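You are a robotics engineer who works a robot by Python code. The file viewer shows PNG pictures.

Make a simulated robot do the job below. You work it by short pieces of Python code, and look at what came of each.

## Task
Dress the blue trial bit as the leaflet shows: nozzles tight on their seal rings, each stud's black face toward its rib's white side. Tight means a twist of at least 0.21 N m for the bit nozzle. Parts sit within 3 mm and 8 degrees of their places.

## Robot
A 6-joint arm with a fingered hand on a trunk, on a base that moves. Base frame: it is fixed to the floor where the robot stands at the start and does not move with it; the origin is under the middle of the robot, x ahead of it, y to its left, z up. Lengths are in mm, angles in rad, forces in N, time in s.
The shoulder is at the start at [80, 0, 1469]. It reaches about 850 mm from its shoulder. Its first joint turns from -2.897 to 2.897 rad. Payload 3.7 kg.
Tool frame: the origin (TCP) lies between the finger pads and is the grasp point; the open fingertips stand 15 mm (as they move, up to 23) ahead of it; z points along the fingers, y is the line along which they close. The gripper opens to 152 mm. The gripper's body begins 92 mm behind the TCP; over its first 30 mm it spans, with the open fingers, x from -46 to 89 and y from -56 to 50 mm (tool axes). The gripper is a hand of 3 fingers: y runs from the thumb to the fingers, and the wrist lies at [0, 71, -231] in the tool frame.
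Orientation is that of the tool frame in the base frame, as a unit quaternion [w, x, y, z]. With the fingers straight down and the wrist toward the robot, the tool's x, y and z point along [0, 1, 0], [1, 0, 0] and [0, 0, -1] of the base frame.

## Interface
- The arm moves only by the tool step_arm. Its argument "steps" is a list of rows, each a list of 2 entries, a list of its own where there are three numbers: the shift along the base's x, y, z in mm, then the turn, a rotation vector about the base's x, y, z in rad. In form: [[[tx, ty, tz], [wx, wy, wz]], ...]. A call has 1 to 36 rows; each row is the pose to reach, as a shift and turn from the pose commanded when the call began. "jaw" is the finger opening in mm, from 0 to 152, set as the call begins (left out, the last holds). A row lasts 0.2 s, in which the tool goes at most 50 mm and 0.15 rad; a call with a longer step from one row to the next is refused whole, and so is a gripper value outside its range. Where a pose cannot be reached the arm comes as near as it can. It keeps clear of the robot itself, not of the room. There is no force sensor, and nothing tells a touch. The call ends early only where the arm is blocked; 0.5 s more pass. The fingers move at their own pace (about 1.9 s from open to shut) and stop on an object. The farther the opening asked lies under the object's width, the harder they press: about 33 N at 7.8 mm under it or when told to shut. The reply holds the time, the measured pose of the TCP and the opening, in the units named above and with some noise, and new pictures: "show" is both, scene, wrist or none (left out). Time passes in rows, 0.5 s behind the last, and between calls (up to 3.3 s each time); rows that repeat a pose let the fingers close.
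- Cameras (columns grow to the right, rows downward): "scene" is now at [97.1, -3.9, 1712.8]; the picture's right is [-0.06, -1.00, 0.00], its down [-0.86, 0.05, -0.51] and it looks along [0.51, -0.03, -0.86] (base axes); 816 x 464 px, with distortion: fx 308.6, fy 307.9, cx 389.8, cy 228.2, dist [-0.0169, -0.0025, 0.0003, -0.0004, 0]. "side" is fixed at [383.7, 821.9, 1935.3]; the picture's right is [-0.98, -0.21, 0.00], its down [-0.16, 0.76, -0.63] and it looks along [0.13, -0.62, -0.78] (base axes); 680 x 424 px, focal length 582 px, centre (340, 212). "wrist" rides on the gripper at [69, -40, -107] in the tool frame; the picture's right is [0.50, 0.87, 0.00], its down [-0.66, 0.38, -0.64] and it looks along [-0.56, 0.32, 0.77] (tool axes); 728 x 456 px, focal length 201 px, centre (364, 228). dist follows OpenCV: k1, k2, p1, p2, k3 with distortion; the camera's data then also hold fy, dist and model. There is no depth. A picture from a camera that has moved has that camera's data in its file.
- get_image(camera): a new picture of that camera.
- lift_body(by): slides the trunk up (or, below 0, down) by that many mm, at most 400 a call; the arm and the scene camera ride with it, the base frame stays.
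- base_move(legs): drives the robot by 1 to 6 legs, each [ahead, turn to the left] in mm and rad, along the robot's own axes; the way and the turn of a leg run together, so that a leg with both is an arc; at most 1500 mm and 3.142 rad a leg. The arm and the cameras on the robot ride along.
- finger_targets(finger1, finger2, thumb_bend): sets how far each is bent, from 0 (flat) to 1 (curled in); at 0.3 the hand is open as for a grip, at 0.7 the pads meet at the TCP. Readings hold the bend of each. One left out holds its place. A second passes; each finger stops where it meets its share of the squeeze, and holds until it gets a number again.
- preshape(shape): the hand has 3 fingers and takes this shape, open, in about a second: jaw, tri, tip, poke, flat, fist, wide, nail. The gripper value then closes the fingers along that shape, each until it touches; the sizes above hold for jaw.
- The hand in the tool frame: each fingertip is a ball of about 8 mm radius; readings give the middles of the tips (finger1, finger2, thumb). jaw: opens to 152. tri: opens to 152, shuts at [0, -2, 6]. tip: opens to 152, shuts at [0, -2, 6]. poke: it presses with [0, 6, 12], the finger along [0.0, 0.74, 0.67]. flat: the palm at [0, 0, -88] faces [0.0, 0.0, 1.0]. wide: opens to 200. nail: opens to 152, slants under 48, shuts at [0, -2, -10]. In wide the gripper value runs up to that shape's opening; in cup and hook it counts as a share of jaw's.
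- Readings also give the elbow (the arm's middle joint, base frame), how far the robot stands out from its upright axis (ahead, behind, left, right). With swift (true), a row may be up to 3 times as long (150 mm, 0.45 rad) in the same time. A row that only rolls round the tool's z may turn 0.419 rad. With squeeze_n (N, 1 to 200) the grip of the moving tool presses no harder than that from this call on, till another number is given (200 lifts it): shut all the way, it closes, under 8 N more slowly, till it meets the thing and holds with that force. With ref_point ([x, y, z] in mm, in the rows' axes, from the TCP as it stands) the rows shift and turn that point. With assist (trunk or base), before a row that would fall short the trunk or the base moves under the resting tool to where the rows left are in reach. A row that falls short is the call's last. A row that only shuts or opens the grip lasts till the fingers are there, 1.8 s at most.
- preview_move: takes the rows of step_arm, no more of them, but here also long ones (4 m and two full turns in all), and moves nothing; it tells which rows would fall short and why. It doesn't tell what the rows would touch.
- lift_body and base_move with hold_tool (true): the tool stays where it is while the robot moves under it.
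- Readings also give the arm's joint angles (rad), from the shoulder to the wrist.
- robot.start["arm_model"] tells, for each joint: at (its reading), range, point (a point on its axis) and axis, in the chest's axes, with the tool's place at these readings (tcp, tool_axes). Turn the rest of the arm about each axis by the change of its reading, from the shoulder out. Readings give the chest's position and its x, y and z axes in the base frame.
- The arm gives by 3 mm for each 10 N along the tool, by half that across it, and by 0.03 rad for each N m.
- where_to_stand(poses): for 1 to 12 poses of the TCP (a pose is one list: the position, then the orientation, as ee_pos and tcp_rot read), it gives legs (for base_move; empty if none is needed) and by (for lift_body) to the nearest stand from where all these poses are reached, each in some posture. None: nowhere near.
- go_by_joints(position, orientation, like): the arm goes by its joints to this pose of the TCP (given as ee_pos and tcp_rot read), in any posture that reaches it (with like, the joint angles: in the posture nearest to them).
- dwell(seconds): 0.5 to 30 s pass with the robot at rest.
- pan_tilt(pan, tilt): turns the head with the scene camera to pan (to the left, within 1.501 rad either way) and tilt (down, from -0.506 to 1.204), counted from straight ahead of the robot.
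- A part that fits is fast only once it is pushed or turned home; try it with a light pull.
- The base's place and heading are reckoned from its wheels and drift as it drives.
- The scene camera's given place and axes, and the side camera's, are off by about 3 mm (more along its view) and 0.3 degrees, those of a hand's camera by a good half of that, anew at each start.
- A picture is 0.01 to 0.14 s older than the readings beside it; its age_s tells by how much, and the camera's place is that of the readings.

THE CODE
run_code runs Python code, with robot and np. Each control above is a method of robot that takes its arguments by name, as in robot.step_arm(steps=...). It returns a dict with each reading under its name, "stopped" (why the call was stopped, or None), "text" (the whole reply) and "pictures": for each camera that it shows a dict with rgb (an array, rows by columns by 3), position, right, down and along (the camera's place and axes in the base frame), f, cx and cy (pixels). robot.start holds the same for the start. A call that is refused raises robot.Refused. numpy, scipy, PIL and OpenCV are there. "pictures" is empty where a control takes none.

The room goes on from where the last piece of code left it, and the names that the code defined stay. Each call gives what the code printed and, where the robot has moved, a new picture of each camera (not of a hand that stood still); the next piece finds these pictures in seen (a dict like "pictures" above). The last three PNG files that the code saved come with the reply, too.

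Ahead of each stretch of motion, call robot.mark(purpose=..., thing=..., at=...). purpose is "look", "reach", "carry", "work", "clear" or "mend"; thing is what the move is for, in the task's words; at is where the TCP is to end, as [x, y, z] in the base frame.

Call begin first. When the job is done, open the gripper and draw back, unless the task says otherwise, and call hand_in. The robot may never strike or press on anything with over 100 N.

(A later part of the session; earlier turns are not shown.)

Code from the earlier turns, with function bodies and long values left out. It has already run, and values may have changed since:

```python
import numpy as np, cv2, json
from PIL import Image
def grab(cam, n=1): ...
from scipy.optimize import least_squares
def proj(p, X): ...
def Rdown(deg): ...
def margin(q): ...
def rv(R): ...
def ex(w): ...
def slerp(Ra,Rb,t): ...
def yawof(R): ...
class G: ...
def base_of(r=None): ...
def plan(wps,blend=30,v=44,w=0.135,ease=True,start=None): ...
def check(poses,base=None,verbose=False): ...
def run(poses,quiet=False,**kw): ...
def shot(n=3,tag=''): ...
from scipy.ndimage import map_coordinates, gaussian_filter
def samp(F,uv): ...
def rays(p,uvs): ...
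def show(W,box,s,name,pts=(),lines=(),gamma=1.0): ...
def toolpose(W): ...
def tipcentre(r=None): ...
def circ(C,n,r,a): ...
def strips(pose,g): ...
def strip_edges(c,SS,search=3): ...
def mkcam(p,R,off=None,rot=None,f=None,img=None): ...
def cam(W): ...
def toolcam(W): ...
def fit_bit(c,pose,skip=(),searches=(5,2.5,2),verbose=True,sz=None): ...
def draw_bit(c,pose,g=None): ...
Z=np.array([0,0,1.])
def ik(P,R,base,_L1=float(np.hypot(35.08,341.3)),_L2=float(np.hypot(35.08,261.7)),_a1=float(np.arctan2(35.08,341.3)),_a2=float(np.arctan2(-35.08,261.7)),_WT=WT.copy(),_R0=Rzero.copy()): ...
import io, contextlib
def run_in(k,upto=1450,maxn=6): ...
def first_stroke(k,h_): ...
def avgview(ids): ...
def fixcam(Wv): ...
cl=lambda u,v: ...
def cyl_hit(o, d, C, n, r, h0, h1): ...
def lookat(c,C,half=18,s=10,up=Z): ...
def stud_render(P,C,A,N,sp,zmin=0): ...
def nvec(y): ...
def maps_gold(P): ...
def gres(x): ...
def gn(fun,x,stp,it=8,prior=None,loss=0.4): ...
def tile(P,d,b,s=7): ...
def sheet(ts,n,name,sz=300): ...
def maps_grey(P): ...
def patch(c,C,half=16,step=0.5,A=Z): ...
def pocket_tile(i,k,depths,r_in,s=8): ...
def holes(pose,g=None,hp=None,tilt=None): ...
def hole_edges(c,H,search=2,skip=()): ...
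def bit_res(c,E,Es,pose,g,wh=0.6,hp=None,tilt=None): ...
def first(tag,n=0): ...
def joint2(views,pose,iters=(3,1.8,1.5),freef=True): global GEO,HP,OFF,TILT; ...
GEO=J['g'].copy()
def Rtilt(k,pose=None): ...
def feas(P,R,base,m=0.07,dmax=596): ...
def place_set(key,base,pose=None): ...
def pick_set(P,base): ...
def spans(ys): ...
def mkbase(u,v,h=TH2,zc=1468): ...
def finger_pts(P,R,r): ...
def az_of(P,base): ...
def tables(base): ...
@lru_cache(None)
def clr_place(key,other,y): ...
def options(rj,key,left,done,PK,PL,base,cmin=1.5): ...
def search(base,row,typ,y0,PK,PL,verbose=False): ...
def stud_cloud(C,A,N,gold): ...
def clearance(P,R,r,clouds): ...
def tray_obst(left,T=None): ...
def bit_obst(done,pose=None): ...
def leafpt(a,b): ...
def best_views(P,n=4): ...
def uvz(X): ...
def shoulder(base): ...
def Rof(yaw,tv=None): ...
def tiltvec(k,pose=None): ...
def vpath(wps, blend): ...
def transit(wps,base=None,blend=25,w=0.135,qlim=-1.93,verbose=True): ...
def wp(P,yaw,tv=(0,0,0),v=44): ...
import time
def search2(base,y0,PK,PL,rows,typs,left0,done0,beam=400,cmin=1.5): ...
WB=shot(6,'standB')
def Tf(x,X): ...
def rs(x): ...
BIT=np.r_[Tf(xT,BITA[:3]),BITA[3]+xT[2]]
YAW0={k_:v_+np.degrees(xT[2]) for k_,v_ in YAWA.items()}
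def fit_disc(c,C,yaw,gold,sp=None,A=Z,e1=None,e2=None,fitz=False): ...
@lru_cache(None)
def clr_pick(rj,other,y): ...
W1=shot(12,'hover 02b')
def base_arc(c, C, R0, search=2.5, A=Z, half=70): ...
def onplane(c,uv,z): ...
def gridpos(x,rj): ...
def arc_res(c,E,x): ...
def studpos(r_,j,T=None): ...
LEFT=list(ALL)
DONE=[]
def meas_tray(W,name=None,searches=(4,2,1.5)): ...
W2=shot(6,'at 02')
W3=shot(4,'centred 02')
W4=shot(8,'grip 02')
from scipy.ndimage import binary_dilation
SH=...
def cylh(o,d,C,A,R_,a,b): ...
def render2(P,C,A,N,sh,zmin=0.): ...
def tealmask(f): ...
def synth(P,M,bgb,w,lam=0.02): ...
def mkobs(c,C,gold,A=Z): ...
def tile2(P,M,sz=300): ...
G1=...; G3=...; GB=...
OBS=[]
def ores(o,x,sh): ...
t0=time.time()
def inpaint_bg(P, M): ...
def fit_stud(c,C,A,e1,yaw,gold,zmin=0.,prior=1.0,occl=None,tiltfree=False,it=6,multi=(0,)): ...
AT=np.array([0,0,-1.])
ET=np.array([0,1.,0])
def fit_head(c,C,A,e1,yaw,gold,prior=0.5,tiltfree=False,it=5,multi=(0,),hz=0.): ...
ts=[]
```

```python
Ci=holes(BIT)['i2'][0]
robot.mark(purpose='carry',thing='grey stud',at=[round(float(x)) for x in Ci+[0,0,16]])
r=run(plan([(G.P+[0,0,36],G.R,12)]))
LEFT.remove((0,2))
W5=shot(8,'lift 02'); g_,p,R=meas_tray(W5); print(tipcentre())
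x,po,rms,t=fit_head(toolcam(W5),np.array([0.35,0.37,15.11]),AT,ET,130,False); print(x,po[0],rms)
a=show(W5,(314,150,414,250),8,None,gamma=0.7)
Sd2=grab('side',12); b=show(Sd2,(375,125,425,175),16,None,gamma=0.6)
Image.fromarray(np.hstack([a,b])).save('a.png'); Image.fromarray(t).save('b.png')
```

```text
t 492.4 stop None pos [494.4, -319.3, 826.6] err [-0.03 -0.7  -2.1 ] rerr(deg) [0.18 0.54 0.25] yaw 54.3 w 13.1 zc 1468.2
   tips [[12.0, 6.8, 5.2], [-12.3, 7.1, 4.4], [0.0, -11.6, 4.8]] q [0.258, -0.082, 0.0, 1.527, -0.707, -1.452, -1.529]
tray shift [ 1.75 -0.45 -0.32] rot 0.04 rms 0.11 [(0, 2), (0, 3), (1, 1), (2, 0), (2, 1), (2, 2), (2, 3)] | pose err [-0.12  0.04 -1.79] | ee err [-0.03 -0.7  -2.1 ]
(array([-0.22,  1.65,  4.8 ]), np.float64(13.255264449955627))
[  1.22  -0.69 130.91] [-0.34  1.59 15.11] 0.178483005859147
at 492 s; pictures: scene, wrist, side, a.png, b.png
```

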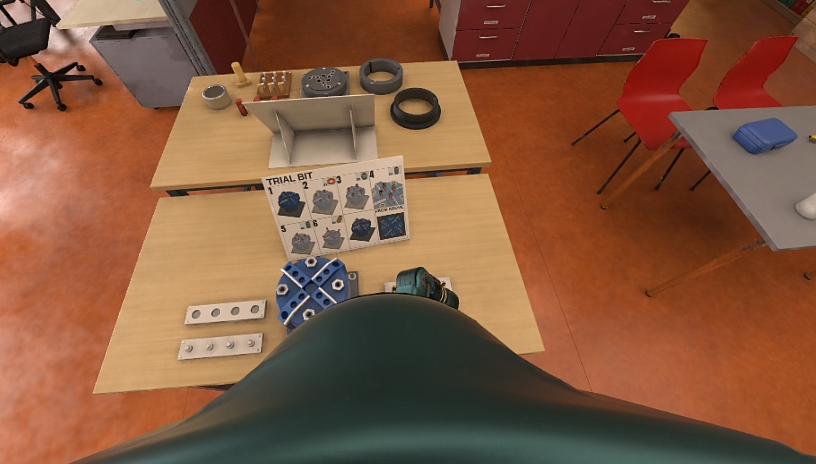

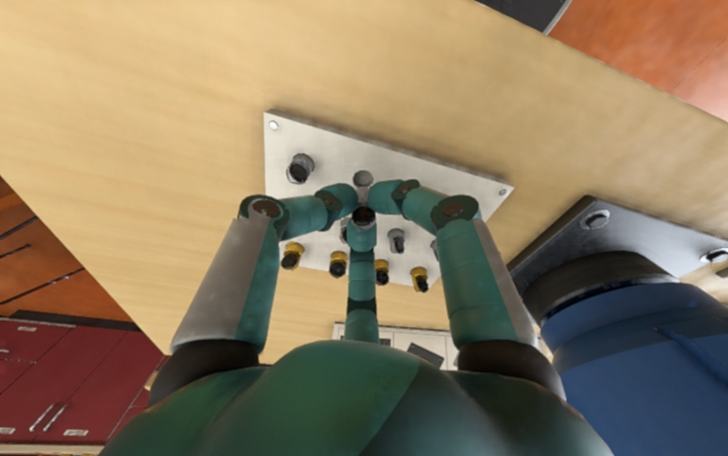

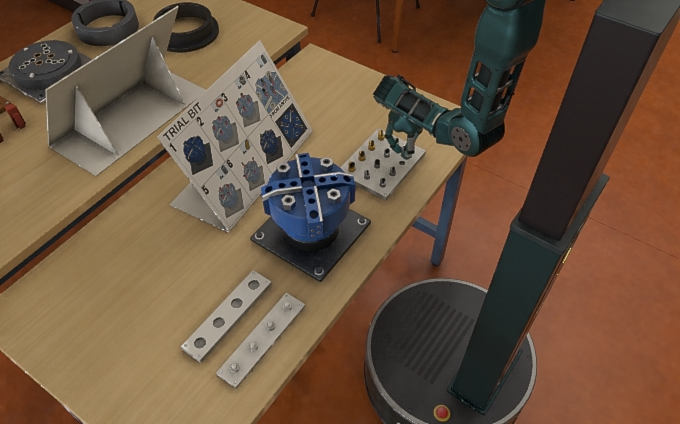

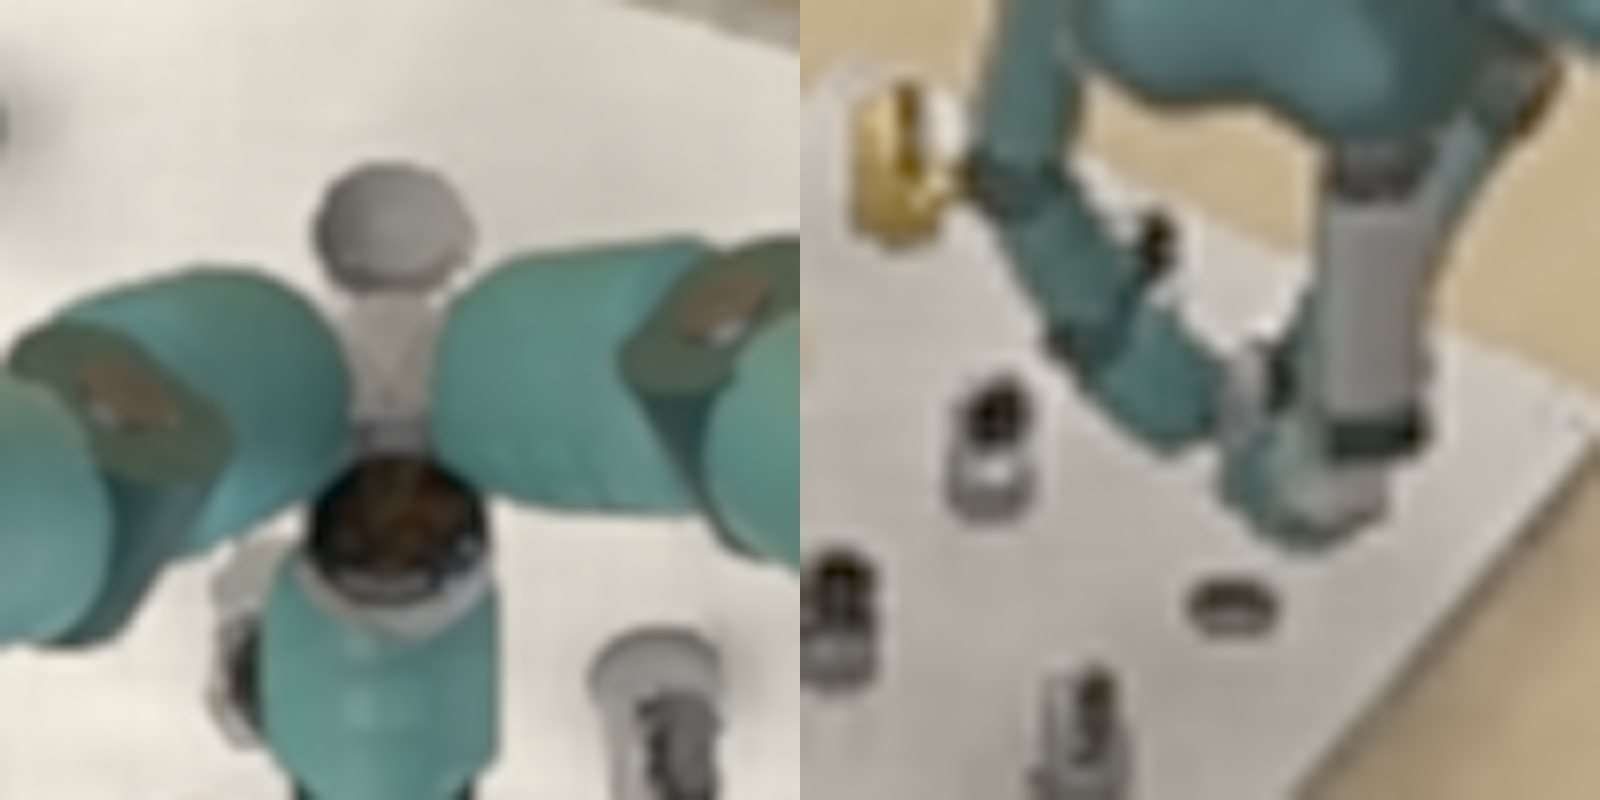

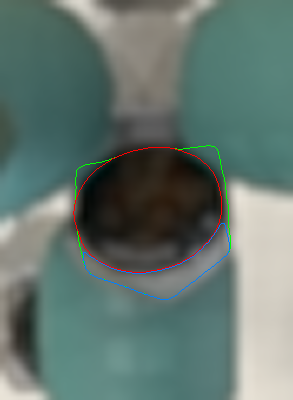

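```python
def hand_pts(P,R,r,held):
    X,rad=finger_pts(P,R,r); ex_=[([69,-40,-107],28),([0,0,-110],55),([0,35,-170],50),([0,71,-231],55)]
    for a in (30,150,270): ex_.append(([ (r+36)*np.cos(np.radians(a)),(r+36)*np.sin(np.radians(a)),-70],13))
    if held: ex_+= [([0,0,22],9.5)]
    return np.vstack([X,P+np.array([e[0] for e in ex_])@R.T]),np.r_[rad,[e[1] for e in ex_]]
def bit_cloud(done):
    H=holes(BIT); pts=[]
    for k in range(4):
        a=BIT[3]+k*np.pi/2; e=np.array([np.cos(a),np.sin(a),0]); l=np.array([-e[1],e[0],0])
        for rr in np.arange(17,109,5.):
            for ll in (-16,-8,0,8,17): pts.append(BIT[:3]+rr*e+ll*l+(15.2-max(0,rr-75)*0.47)*Z)
        for zz in np.arange(-50,0,8.):
            for ll in (-16,0,17): pts.append(BIT[:3]+108*e+ll*l+zz*Z)
        pts+=list(circ(H['b%d'%k][0]+19.5*Z,Z,16,np.radians(np.arange(0,360,30))))
    for zz in np.arange(-100,1,10.): pts+=list(circ(BIT[:3]+zz*Z,Z,98,np.radians(np.arange(0,360,6))))
    return [np.array(pts)]+bit_obst(done)
def path_clear(ps,r,held,skip=None):
    Y=np.vstack(bit_cloud([d for d in DONE if d!=skip])+tray_obst([x for x in LEFT if x!=skip])); out=[]; prev=(G.P,G.R)
    for p,R in ps:
        m=99
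        for t in (0.33,0.67,1):
            X,rad=hand_pts(prev[0]+(p-prev[0])*t,slerp(prev[1],R,t),r,held); m=min(m,(np.linalg.norm(X[:,None]-Y[None],axis=2)-rad[:,None]).min())
        out.append(int(round(m))); prev=(p,R)
    return out
def viapt(Ptray,Pbit,z):
    # a point at carrying height, 150 mm from the bit's axis on the way between tray and pocket
    for t in np.linspace(0,1,101):
        X=Ptray+(Pbit-Ptray)*t
        if np.linalg.norm((X-BIT[:3])[:2])<150: break
    return np.array([X[0],X[1],z])
G.yaw=54.
yf=np.degrees(BIT[3])+270-131; sC=np.array([-0.2,1.2,0])
Ph=Ci-Rdown(yf)@sC+[0,0,41]; print(yf,Ph)
via=viapt(G.P,Ph,1005)
ps=transit([wp(G.P,G.yaw),wp(via,G.yaw+(yf-G.yaw)*0.6),wp(Ph+[0,0,14],yf),wp(Ph,yf,v=15)],blend=[45,12])
cl_=path_clear(ps,13,True); print(cl_); print([round(float(margin(ik(p,R,base_of()))),2) for p,R in ps])
assert min(cl_)>=4 and check(ps)>0.03
r=run(ps); G.yaw=yf
W6=shot(8,'hover i2'); c=cam(W6); po,E,Es=fit_bit(c,BIT,skip=('i2',),searches=(6,4,2.5,2)); p,R=toolpose(W6); print('pose err',p-G.P,'pocket in tool',R.T@(holes(po)['i2'][0]-p))
show(W6,(214,90,514,330),4,'a.png',pts=list(E.values())+list(Es.values()),lines=draw_bit(c,po))
show(W6,(324,150,404,250),10,'b.png',gamma=0.7)
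```

```text
162.12277982875486 [650.32 -56.1  987.83]
rows 16 relief 0 margin 0.30 max dq 0.12 reach 474
[29, 28, 36, 56, 78, 79, 66, 60, 55, 49, 35, 25, 22, 23, 16, 8]
[0.54, 0.51, 0.48, 0.45, 0.43, 0.4, 0.36, 0.33, 0.31, 0.3, 0.3, 0.32, 0.34, 0.37, 0.35, 0.36]
t 496.1 stop None pos [651.8, -58.9, 987.4] err [ 1.48 -2.8  -0.43] rerr(deg) [-0.85 -0.19  0.31] yaw 162.4 w 12.5 zc 1468.2
   tips [[12.0, 6.8, 5.2], [-12.3, 7.1, 4.4], [0.0, -11.6, 4.8]] q [-0.67, -0.065, 0.0, 2.119, -0.367, -1.443, -2.649]
bit [679.48 -43.18 933.23] ang 23.11 rms 0.22 n 197 394
pose err [-0.23 -0.97 -1.41] pocket in tool [-0.97  1.61 39.41]
at 496 s; pictures: scene, wrist, side, a.png, b.png
```

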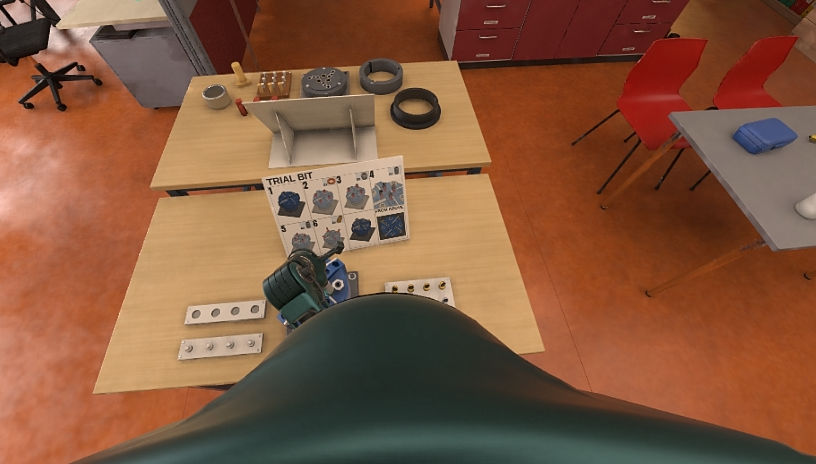

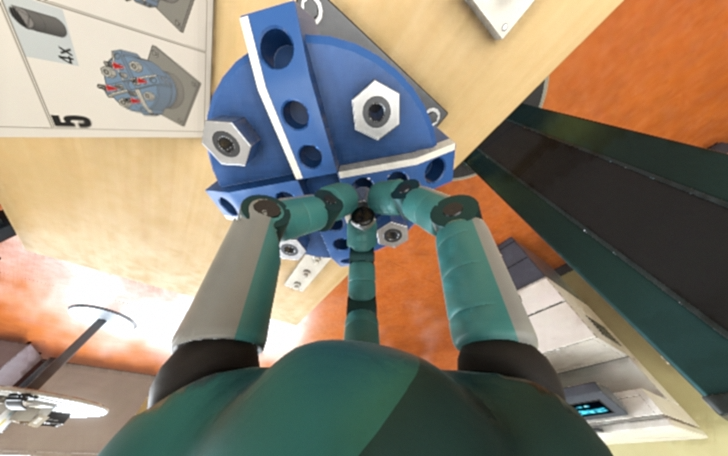

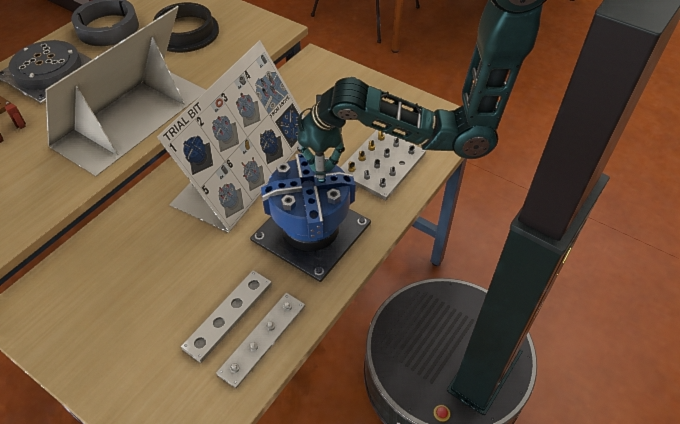

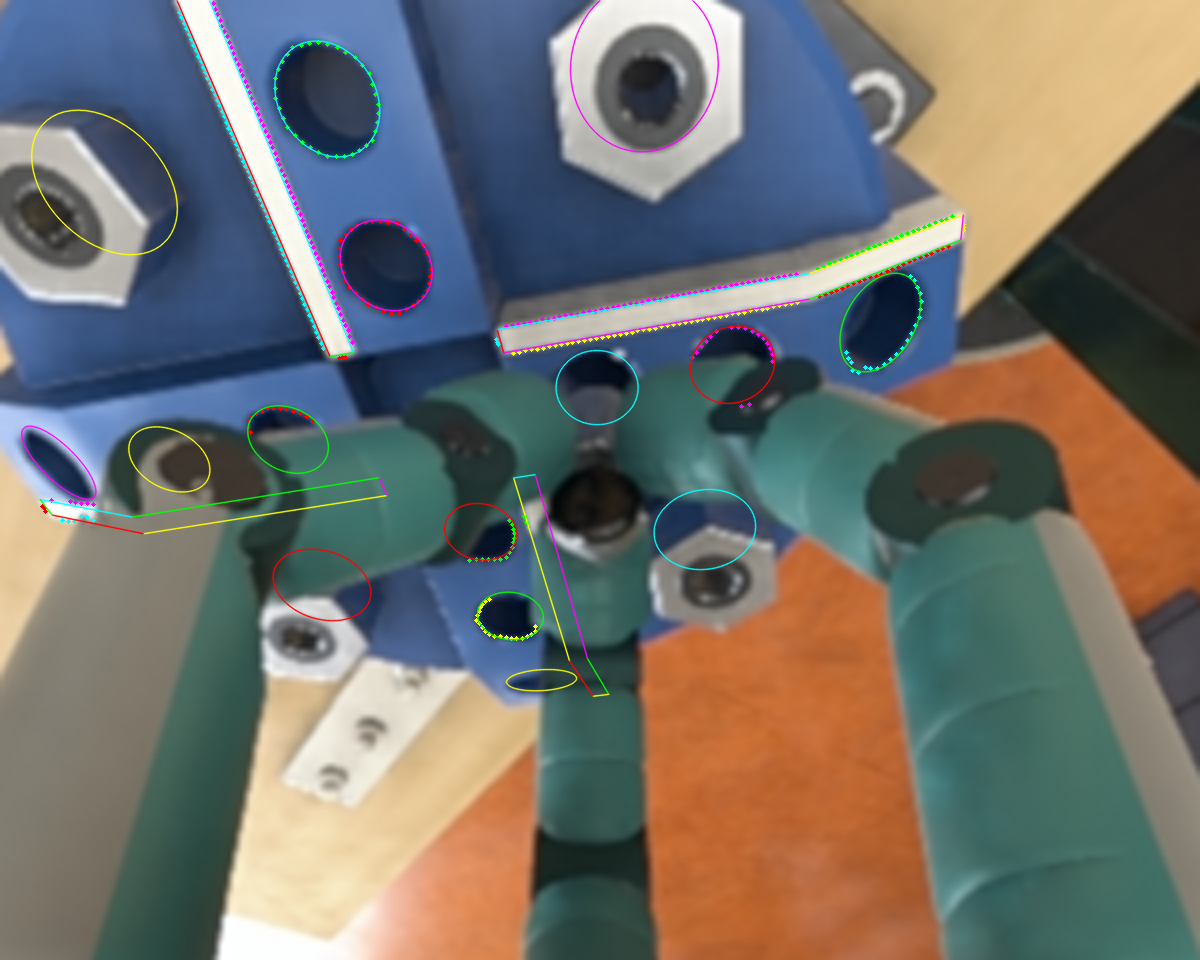

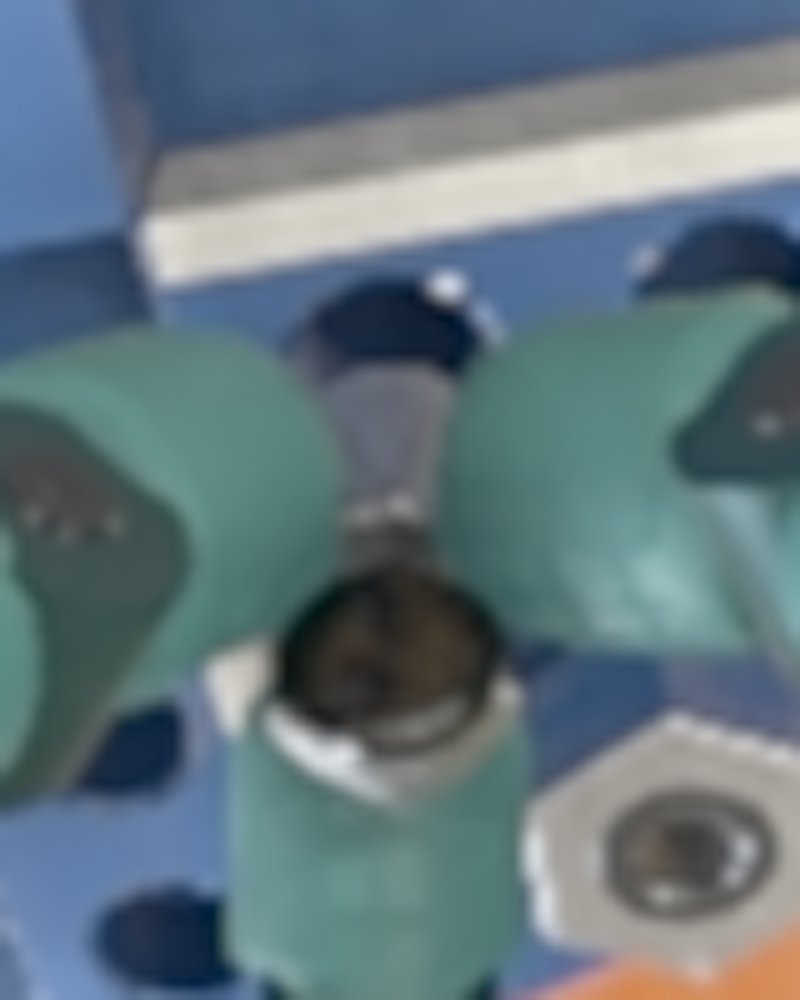

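```python
def see6(W,skip=(),searches=(4,2.5,1.5),verbose=True):
    p0,R0=toolpose(W); x=np.zeros(6); mk=lambda x:mkcam(p0+x[:3],ex(x[3:])@R0,img=W['f32'])
    for se in searches:
        c=mk(x); E=hole_edges(c,holes(BIT),se,tuple(skip)+tuple(DONE)); Es=strip_edges(c,strips(BIT,GEO),se)
        s=least_squares(lambda x:np.r_[bit_res(mk(x),E,Es,BIT,GEO),x[3:]*150,x[:3]*0.1],x,loss='soft_l1',f_scale=0.15,x_scale=[1,1,1,.01,.01,.01]); x=s.x
    p,R=p0+x[:3],ex(x[3:])@R0; W['p6']=(p,R); W['E']=(E,Es)
    if verbose: print('6dof: corr',x[:3].round(2),np.degrees(x[3:]).round(2),'med %.2f'%np.median(abs(s.fun)),'n',sum(map(len,E.values())),sum(map(len,Es.values())),'| tool-cmd',(p-W['cmd'][0]).round(2),np.degrees(rv(R@W['cmd'][1].T)).round(2))
    return p,R,mk(x)
def stud_bottom(W,C,Rs,z0=26,gold=False):
    c=toolcam(W); v=c['position']-C; v[2]=0; v/=np.linalg.norm(v); w=np.cross(Z,v); f=c['f32']; out=[]
    F=gaussian_filter(f[...,0],0.4)
    for a in np.radians([-24,-16,-8,0,8,16,24]):
        zs=np.arange(z0-7,z0+9,0.1); X=np.array([C[0],C[1],0])+Rs*(np.cos(a)*v+np.sin(a)*w)+zs[:,None]*Z; u=proj(c,X); g=samp(F,u+[0,0.6])-samp(F,u-[0,0.6]); i=np.argmax(g); m=(g>0.7*g[i])&(abs(zs-zs[i])<2); out.append(np.sum(zs[m]*g[m])/np.sum(g[m]))
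    return np.array(out)
p,R,c=see6(W6,('i2',)); print('pocket in tool',R.T@(holes(BIT)['i2'][0]-p))
x,po_,rms,t=fit_head(toolcam(W6),np.array([0.35,0.37,15.11]),AT,ET,130,False); print(x,po_[0],rms)
print(stud_bottom(W6,np.array([0.4,0.9,0]),7.9))
Image.fromarray(t).save('a.png')
show(W6,(0,0,230,140),5,'b.png')
```

```text
6dof: corr [ 0.29  0.63 -0.13] [-0.02  0.09  0.02] med 0.09 n 195 391 | tool-cmd [ 0.07 -0.33 -1.54] [-0.77 -0.18  0.32]
pocket in tool [-0.97  1.64 39.44]
[  0.4   -0.41 132.75] [-0.06  0.77 15.11] 0.3900045229625483
[23.49 23.44 23.16 23.06 23.25 23.5  23.25]
at 496 s; pictures: a.png, b.png
```

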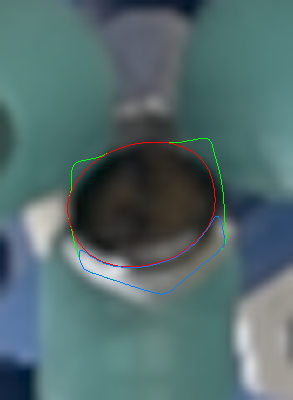

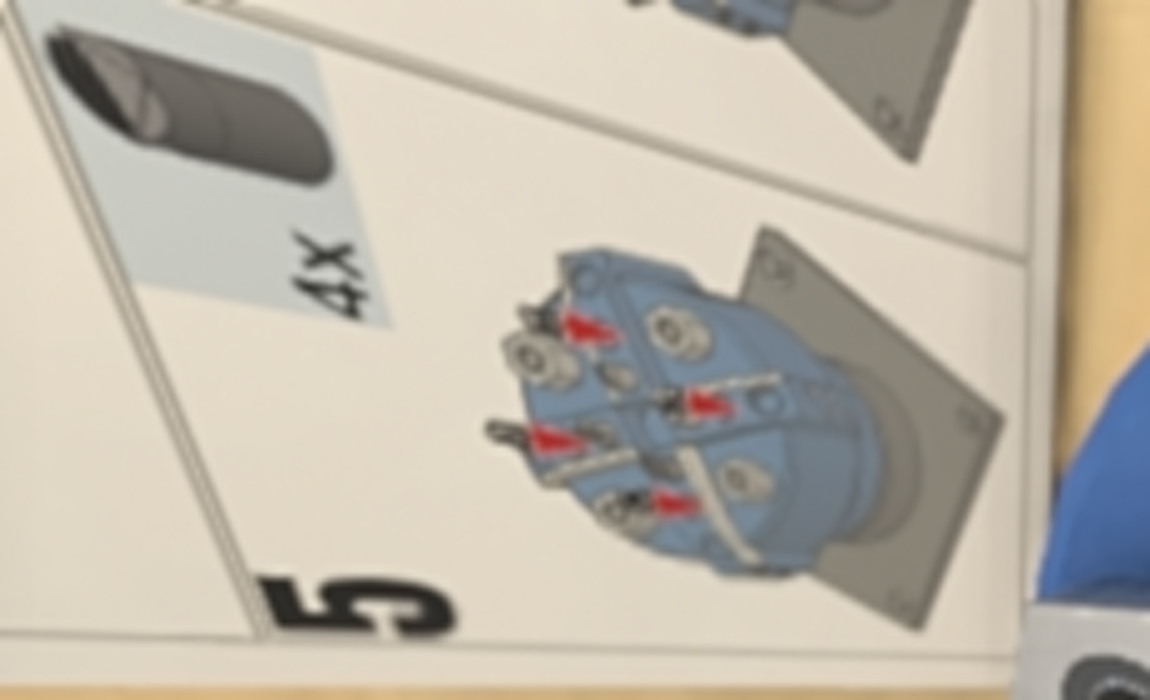

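```python
sB=np.array([0.4,0.9,24.5]); Ci=holes(BIT)['i2'][0]+[0,0,1.25]
d=Ci-(p+R@sB); print(d)
P0=G.P+[d[0],d[1],0]; zent=G.P[2]+d[2]   # commanded z at which the stud's end is level with the rib
r=run(plan([(np.r_[P0[:2],zent+5],G.R,8),(np.r_[P0[:2],zent-5],G.R,5)],blend=0))
W7=shot(6,'in i2'); p,R,c=see6(W7,('i2',)); print('pocket in tool',R.T@(Ci-p))
x,po_,rms,t=fit_head(toolcam(W7),np.array([0.35,0.37,15.11]),AT,ET,130,False); print(x,po_[0],rms)
show(W7,(324,150,404,250),10,'b.png',gamma=0.7)
```

```text
[ -0.25   1.33 -13.71]
t 497.6 stop None pos [651.4, -56.2, 968.5] err [ 1.33 -1.43 -0.61] rerr(deg) [-0.85 -0.19  0.22] yaw 162.3 w 12.8 zc 1468.2
   tips [[12.0, 6.8, 5.2], [-11.0, 7.2, 4.7], [0.0, -11.6, 4.8]] q [-0.675, -0.082, 0.0, 2.066, -0.375, -1.379, -2.616]
6dof: corr [-1.02 -0.41 -0.38] [-0.29  0.3  -0.13] med 0.09 n 175 344 | tool-cmd [-0.09 -0.4  -1.29] [-1.03 -0.05  0.2 ]
pocket in tool [ 0.25  0.72 19.75]
[  0.81  -0.5  125.34] [-0.15  1.18 15.11] 0.35237930694970504
at 498 s; pictures: scene, wrist, side, b.png
```

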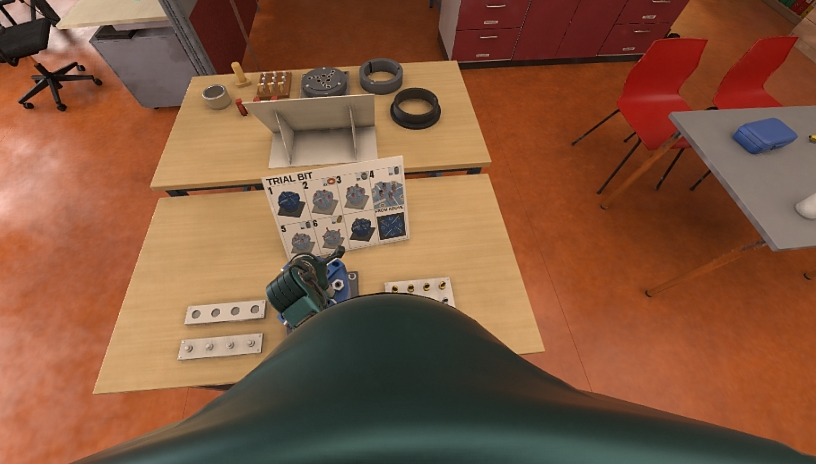

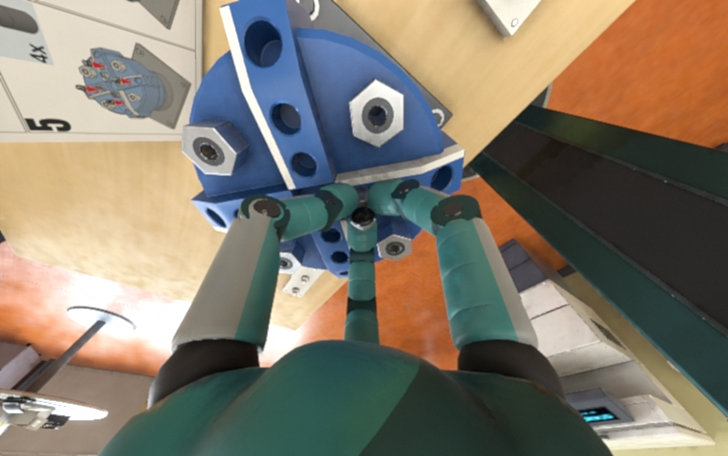

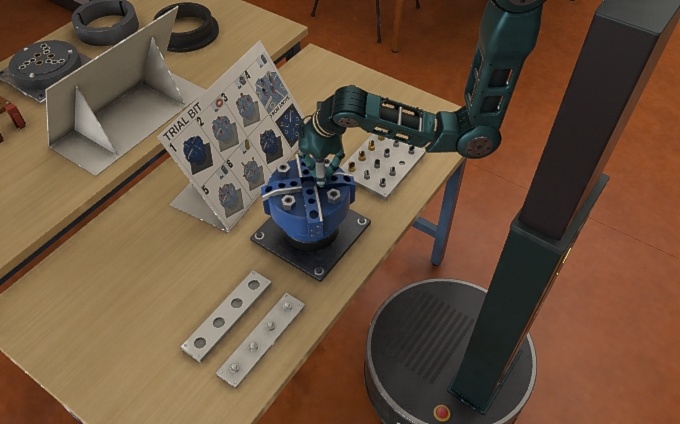

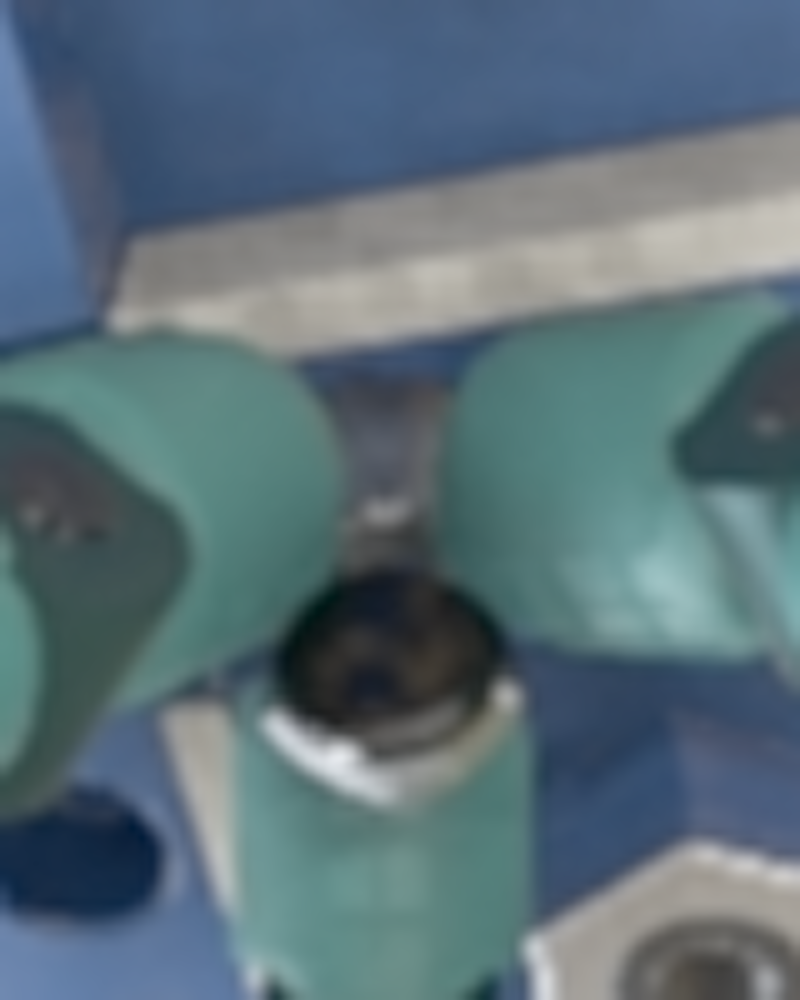

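```python
r=run(plan([(G.P+[0,0,-5.2],G.R,4)]))
W8=shot(6,'deep i2'); p,R,c=see6(W8,('i2',)); print('pocket in tool',R.T@(Ci-p))
x,po_,rms,t=fit_head(toolcam(W8),np.array([0.35,0.37,15.11]),AT,ET,130,False); print(x,po_[0],rms)
robot.mark(purpose='clear',thing='grey stud',at=[round(float(x)) for x in G.P])
r=run([(G.P,G.R)],jaw=20)
W9=shot(8,'released i2'); p,R,c=see6(W9,('i2',)); print('pocket in tool',R.T@(Ci-p))
Image.fromarray(np.hstack([show(W_,(324,160,404,250),10,None,gamma=0.7) for W_ in (W8,W9)])).save('a.png')
```

```text
t 498.5 stop None pos [652.6, -56.3, 963.6] err [ 2.53 -1.53 -0.31] rerr(deg) [-0.69 -0.22  0.22] yaw 162.3 w 13.0 zc 1468.2
   tips [[12.0, 6.8, 5.2], [-11.0, 7.2, 4.7], [0.0, -11.6, 4.8]] q [-0.675, -0.086, 0.0, 2.051, -0.375, -1.361, -2.611]
6dof: corr [-0.21 -0.71  0.65] [-0.17  0.17 -0.12] med 0.09 n 176 340 | tool-cmd [-0.18 -0.6  -0.57] [-0.86 -0.1   0.19]
pocket in tool [ 0.15  0.67 15.26]
[  0.87  -0.47 126.96] [-0.12  1.24 15.11] 0.3695216659065219
t 499.7 stop None pos [652.6, -56.1, 963.8] err [ 2.53 -1.33 -0.11] rerr(deg) [-0.69 -0.22  0.22] yaw 162.3 w 21.9 zc 1468.2
   tips [[14.6, 7.6, 5.0], [-15.1, 8.2, 4.6], [0.2, -16.4, 5.2]] q [-0.675, -0.086, 0.0, 2.053, -0.375, -1.361, -2.611]
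6dof: corr [-0.31 -0.67  0.61] [-0.14  0.07 -0.11] med 0.09 n 169 317 | tool-cmd [-0.27 -0.33 -0.29] [-0.81 -0.21  0.2 ]
pocket in tool [ 0.4   0.53 15.55]
at 500 s; pictures: scene, wrist, side, a.png
```

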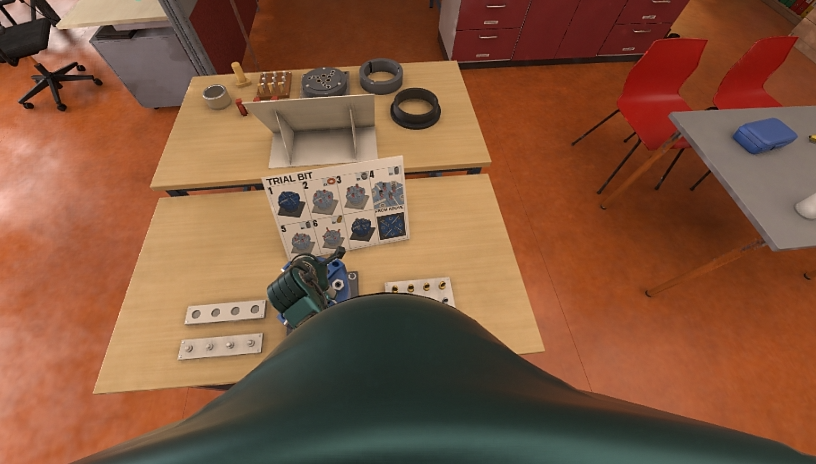

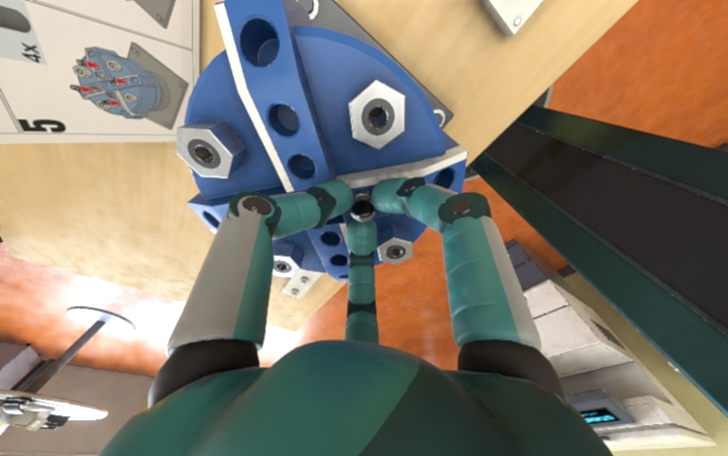

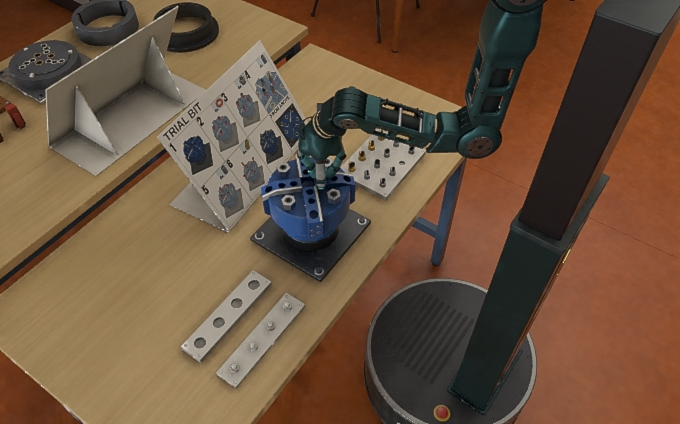

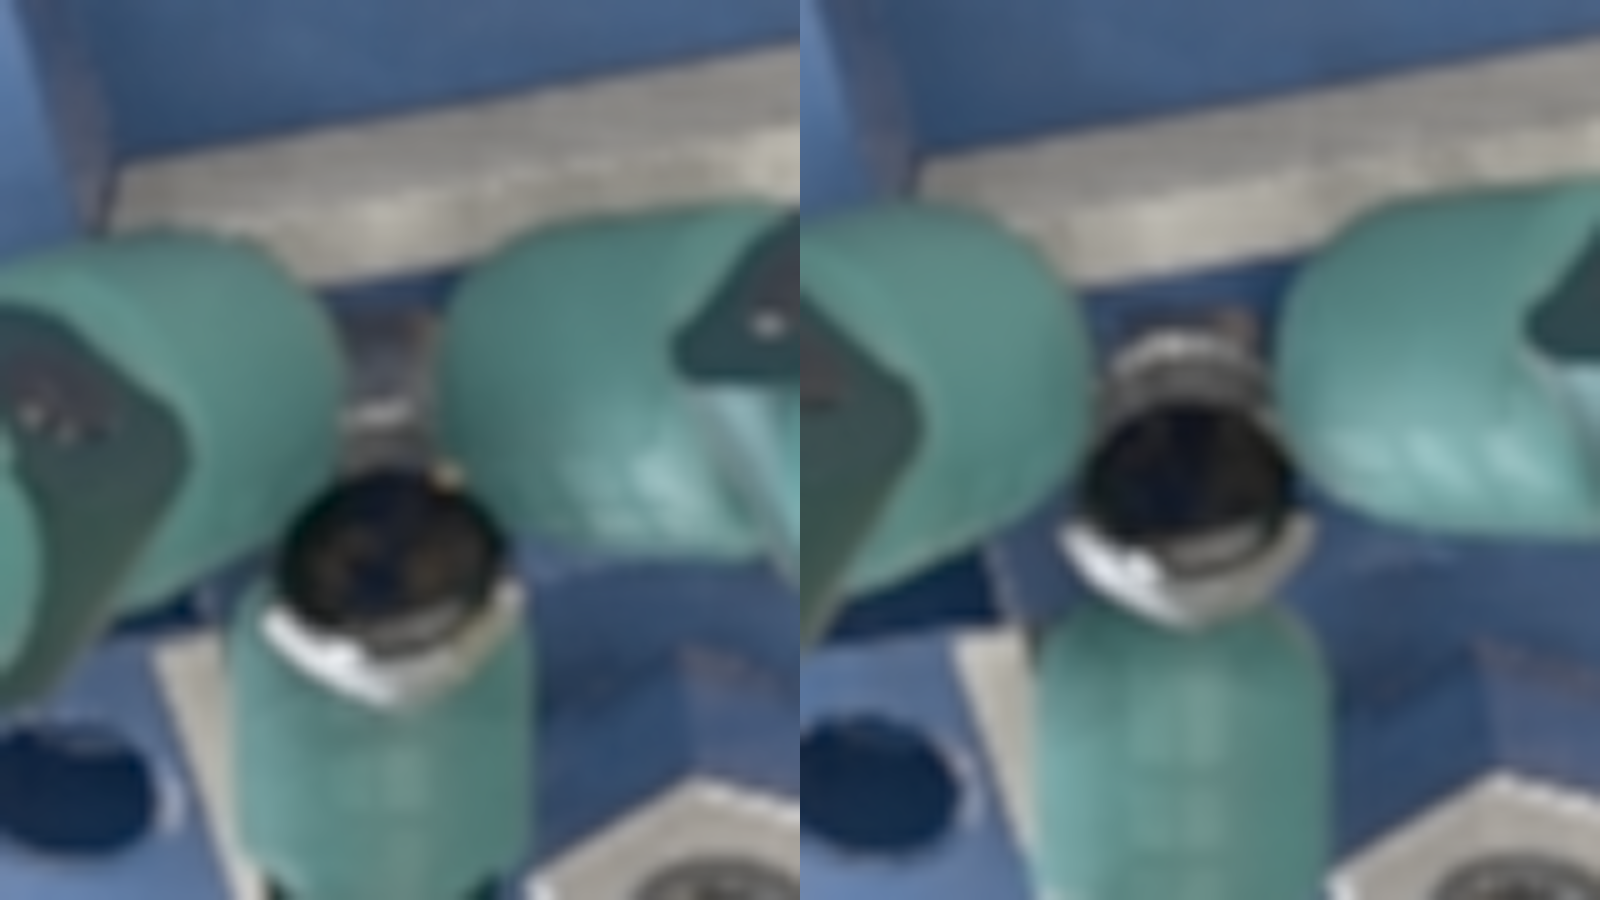

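```python
def fit_seated(c,key,h0=-7.5,dy=0.,it=5,multi=(0,),pose=None):
    gold=key[0]=='g'; pose=BIT if pose is None else pose; C,A,_=holes(pose)[key]; C=C+1.25*A; a=pose[3]+int(key[1])*np.pi/2; e1=np.array([-np.sin(a),np.cos(a),0]); e2=np.cross(A,e1)
    sh=SH['g' if gold else 's'].copy(); sh[2]-=0.15; P=patch(c,C+(13+h0)*A,13,1/3,A); f=P['img']; body=np.array([.6,.47,.2]) if gold else 0.45
    def ps_(x): return C+x[0]*e1+x[1]*e2+x[3]*A,A,np.cos(np.radians(x[2]))*e1+np.sin(np.radians(x[2]))*e2
    def rend(x):
        M=render2(P,*ps_(x),sh,max(-x[3],0) if -x[3]<sh[1]-0.5 else sh[1]-0.5); M[[10,11]]=0; return M
    best=None
    for d_ in multi:
        x=np.array([0,0,dy+d_,h0],float)
        for rnd in range(3):
            M=rend(x); cov=M[:10].sum(0); bg=inpaint_bg(P,M); front=tealmask(f)&(cov>0.9)
            w=(binary_dilation(cov>0.1,iterations=2)&~binary_dilation(front,iterations=2)&(f.min(2)<225)).astype(float).ravel()
            def fun(x):
                M=rend(x)[:10]; Y=(f/255-(1-M.sum(0))[...,None]*bg).reshape(-1,3)*w[:,None]; B=M.reshape(10,-1).T*w[:,None]
                pr=np.zeros((10,3)); pr[:2]=0.17; pr[2:10]=body; co=np.linalg.solve(B.T@B+0.3*np.eye(10),B.T@Y+0.3*pr)
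                E=B@co-Y; return np.r_[(E*4).ravel(),((E[:,2]-E[:,0])*12),((E[:,1]-E[:,0])*8),x[0]*4,x[1]*4]
            x,rms=gn(fun,x,np.array([.25,.25,2.5,.3]),it=it,loss=0.3)
        rms*=np.sqrt(len(w)/max(w.sum(),1))
        if best is None or rms<best[1]: best=(x,rms)
    x,rms=best; return x,rms,tile2(P,rend(x),400)
p,R,c=see6(W9,('i2',),verbose=False); ts=[]
for dy in (-8,8):
    x,rms,t=fit_seated(c,'i2',-7.5,dy); print(x,rms); ts.append(t)
# pocket floors
for W_ in (W6,W9):
    p_,R_=W_['p6']; c_=mkcam(p_,R_,img=W_['f32'])
    for key in ('m3','i3'):
        C,A,r_=holes(BIT)[key]; u=proj(c_,C)[0]; box=(int(u[0]-25),int(u[1]-25),int(u[0]+25),int(u[1]+25)); a=np.radians(np.arange(0,361,10))
        W_2=dict(W_); W_2['f32']=np.clip((W_['f32']-10)*2.6,0,255)
        ts.append(show(W_2,box,8,None,lines=[proj(c_,circ(C+(1.25-d_)*A,A,r_,a))[(np.arange(37)%37)] for d_ in (14,21)],gamma=0.9))
sheet(ts,3,'a.png',400)
```

```text
[  1.16  -0.77 -12.46  -4.97] 0.2811125775882694
[ 1.06 -0.82  2.09 -5.62] 0.2915962869871753
at 500 s; pictures: a.png
```

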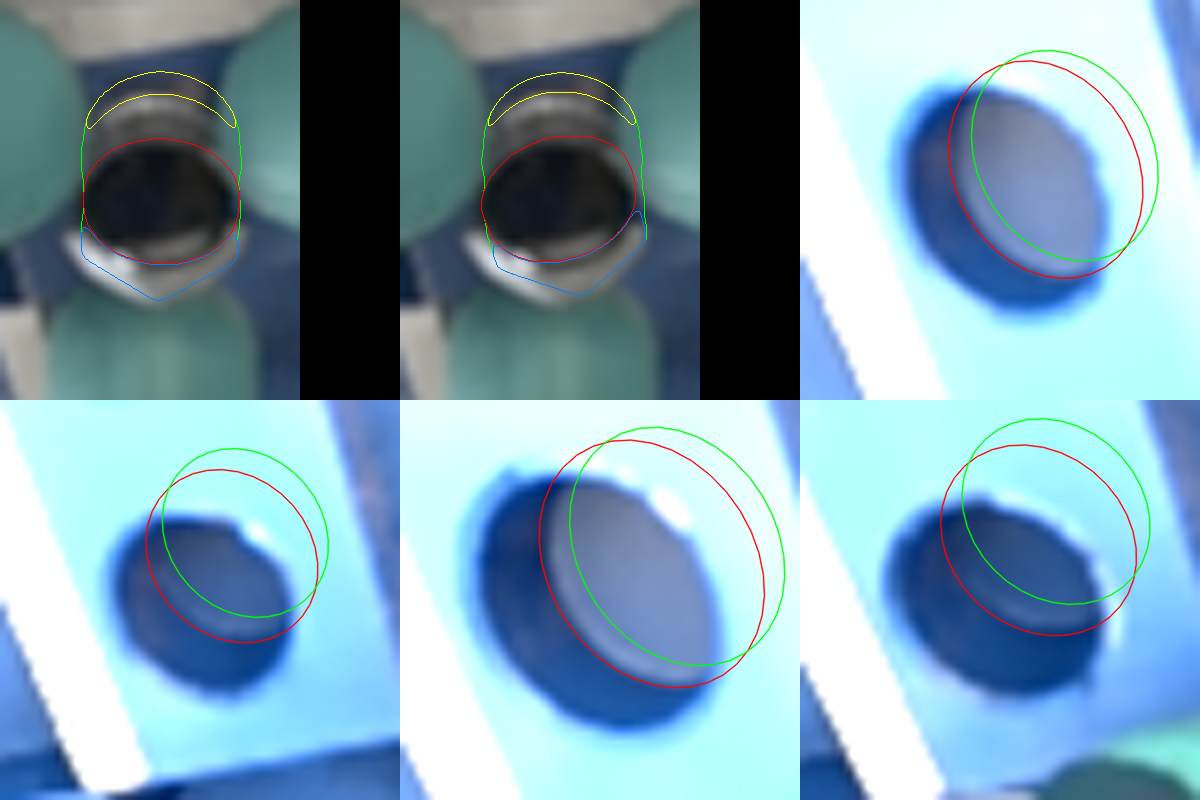

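```python
c=cam(W6); u=np.array([[38.,21.]]); d_=rays(c,u)[0]; Ci_=c['position']+d_*250
ic=lookat(c,Ci_,22,18,up=Z)
c9=mkcam(*W9['p6'],img=W9['f32']); c8=mkcam(*W8['p6'],img=W8['f32'])
ts=[ic,lookat(c9,Ci+[0,0,8],14,28),lookat(c8,Ci+[0,0,15],14,28),lookat(toolcam(W5),np.array([0,0,0.]),14,28,up=AT),lookat(toolcam(W3),np.array([0,0,0.]),14,28,up=AT),lookat(cam(W3),G3((1,1))+[0,0,13],14,28)]
sheet(ts,3,'a.png',560)
```

```text
at 500 s; pictures: a.png
```

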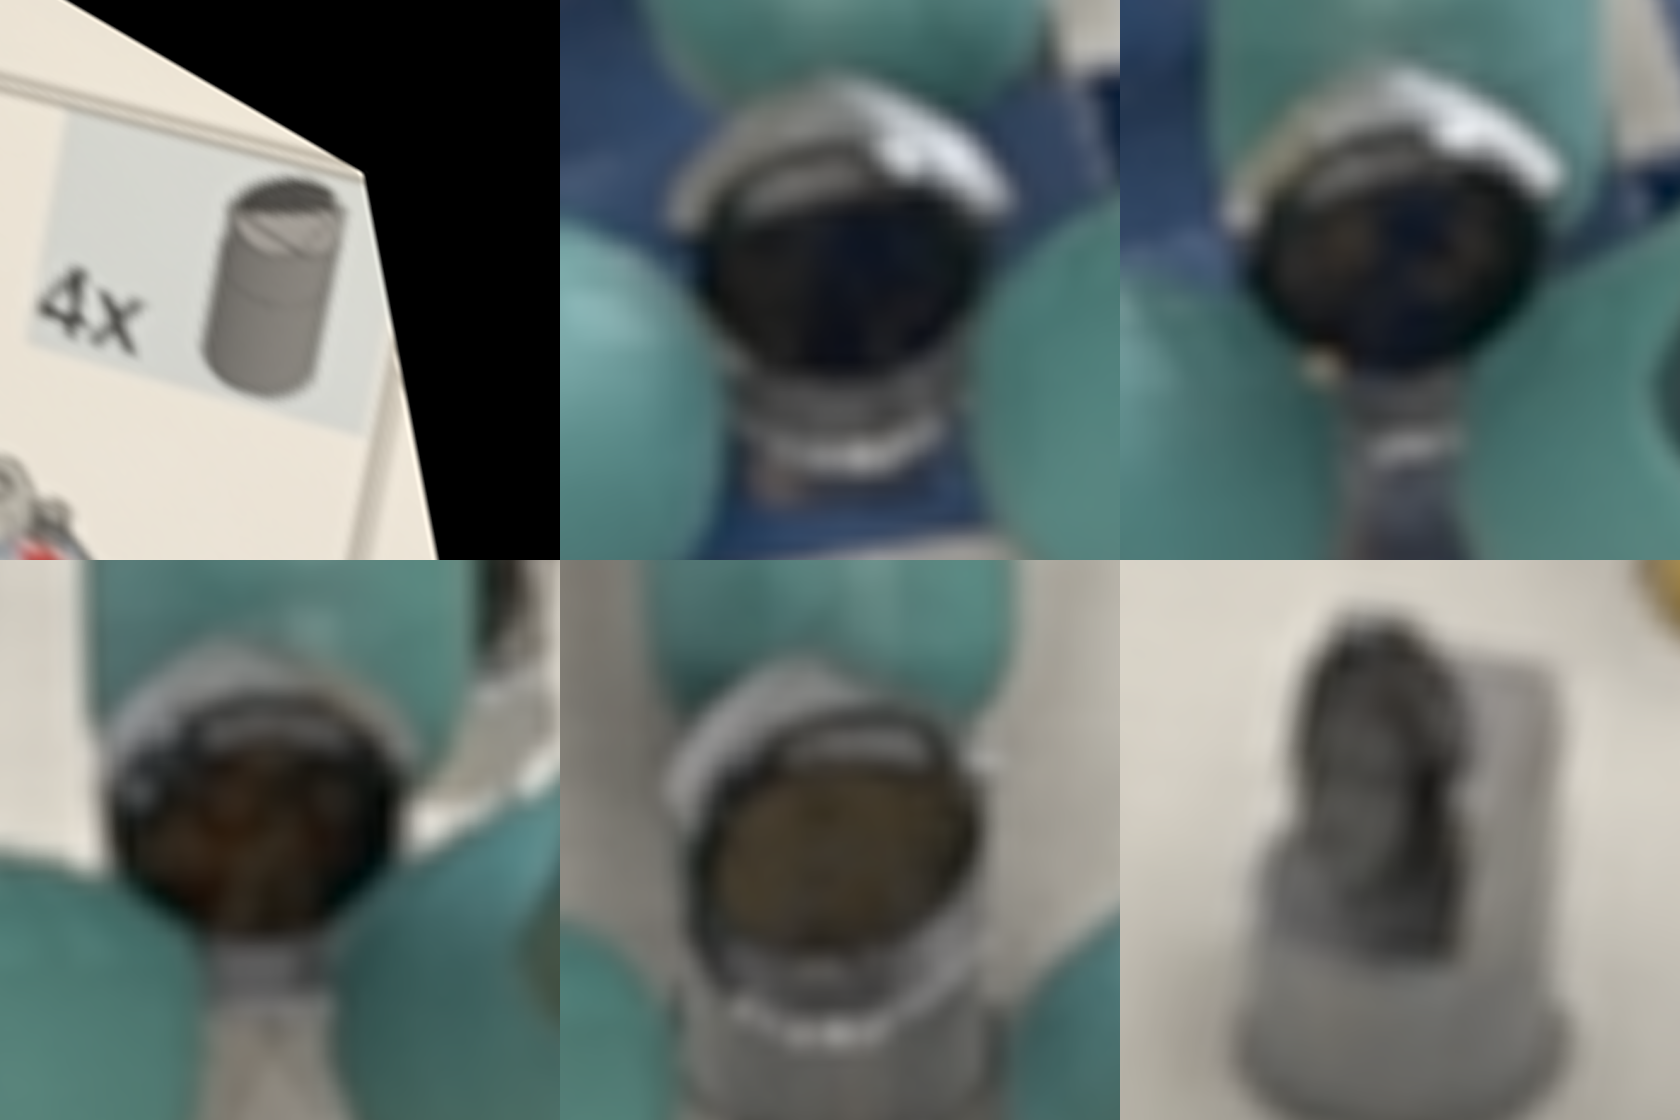

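```python
from scipy.special import erf
def edge_profile(W_,X0,X1):
    c=mkcam(*W_['p6'],img=W_['f32']); u=proj(c,np.array([X0,X1])); t=u[1]-u[0]; L=np.linalg.norm(t); t/=L; n=np.array([t[1],-t[0]])
    ys,xs=np.mgrid[0:456,0:728]; q=np.stack([xs+.5,ys+.5],-1)-u[0]; a=q@t; b=q@n; m=(a>0)&(a<L)&(abs(b)<4.5)
    return b[m],W_['f32'][m]
S_=strips(BIT,GEO); print(list(S_))
a=BIT[3]+3*np.pi/2; e=np.array([np.cos(a),np.sin(a),0]); l=np.array([-e[1],e[0],0])
b_,v_=edge_profile(W9,BIT[:3]+40*e+11.58*l+15.38*Z,BIT[:3]+70*e+11.58*l+15.38*Z)
o=np.argsort(b_); bins=np.arange(-4.5,4.6,0.5); print([ (round(float(x),2),int(v_[(b_>=x)&(b_<x+0.5),0].mean())) for x in bins[:-1]])
Phi=lambda x:0.5*(1+erf(x/np.sqrt(2)))
f=lambda y:y[0]+y[1]*((1+y[4])*Phi((b_-y[2])/y[3])-y[4]*Phi((b_-y[2])/np.hypot(y[3],y[5])))-v_[:,0]
s=least_squares(f,[v_[b_<-3,0].mean(),v_[b_>3,0].mean()-v_[b_<-3,0].mean(),0,0.8,0.5,1.2]); print(s.x,np.std(s.fun))
```

```text
['a0', 'o0', 'e0', 'A0', 'O0', 'E0', 'a1', 'o1', 'e1', 'A1', 'O1', 'E1', 'a2', 'o2', 'e2', 'A2', 'O2', 'E2', 'a3', 'o3', 'e3', 'A3', 'O3', 'E3']
[(-4.5, 84), (-4.0, 86), (-3.5, 87), (-3.0, 87), (-2.5, 90), (-2.0, 102), (-1.5, 131), (-1.0, 168), (-0.5, 207), (0.0, 237), (0.5, 250), (1.0, 253), (1.5, 252), (2.0, 252), (2.5, 252), (3.0, 252), (3.5, 252), (4.0, 252)]
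[ 86.99 165.75  -0.74   0.93  20.57   0.13] 5.379611410726305
at 500 s; pictures: none, as the robot has not moved
```

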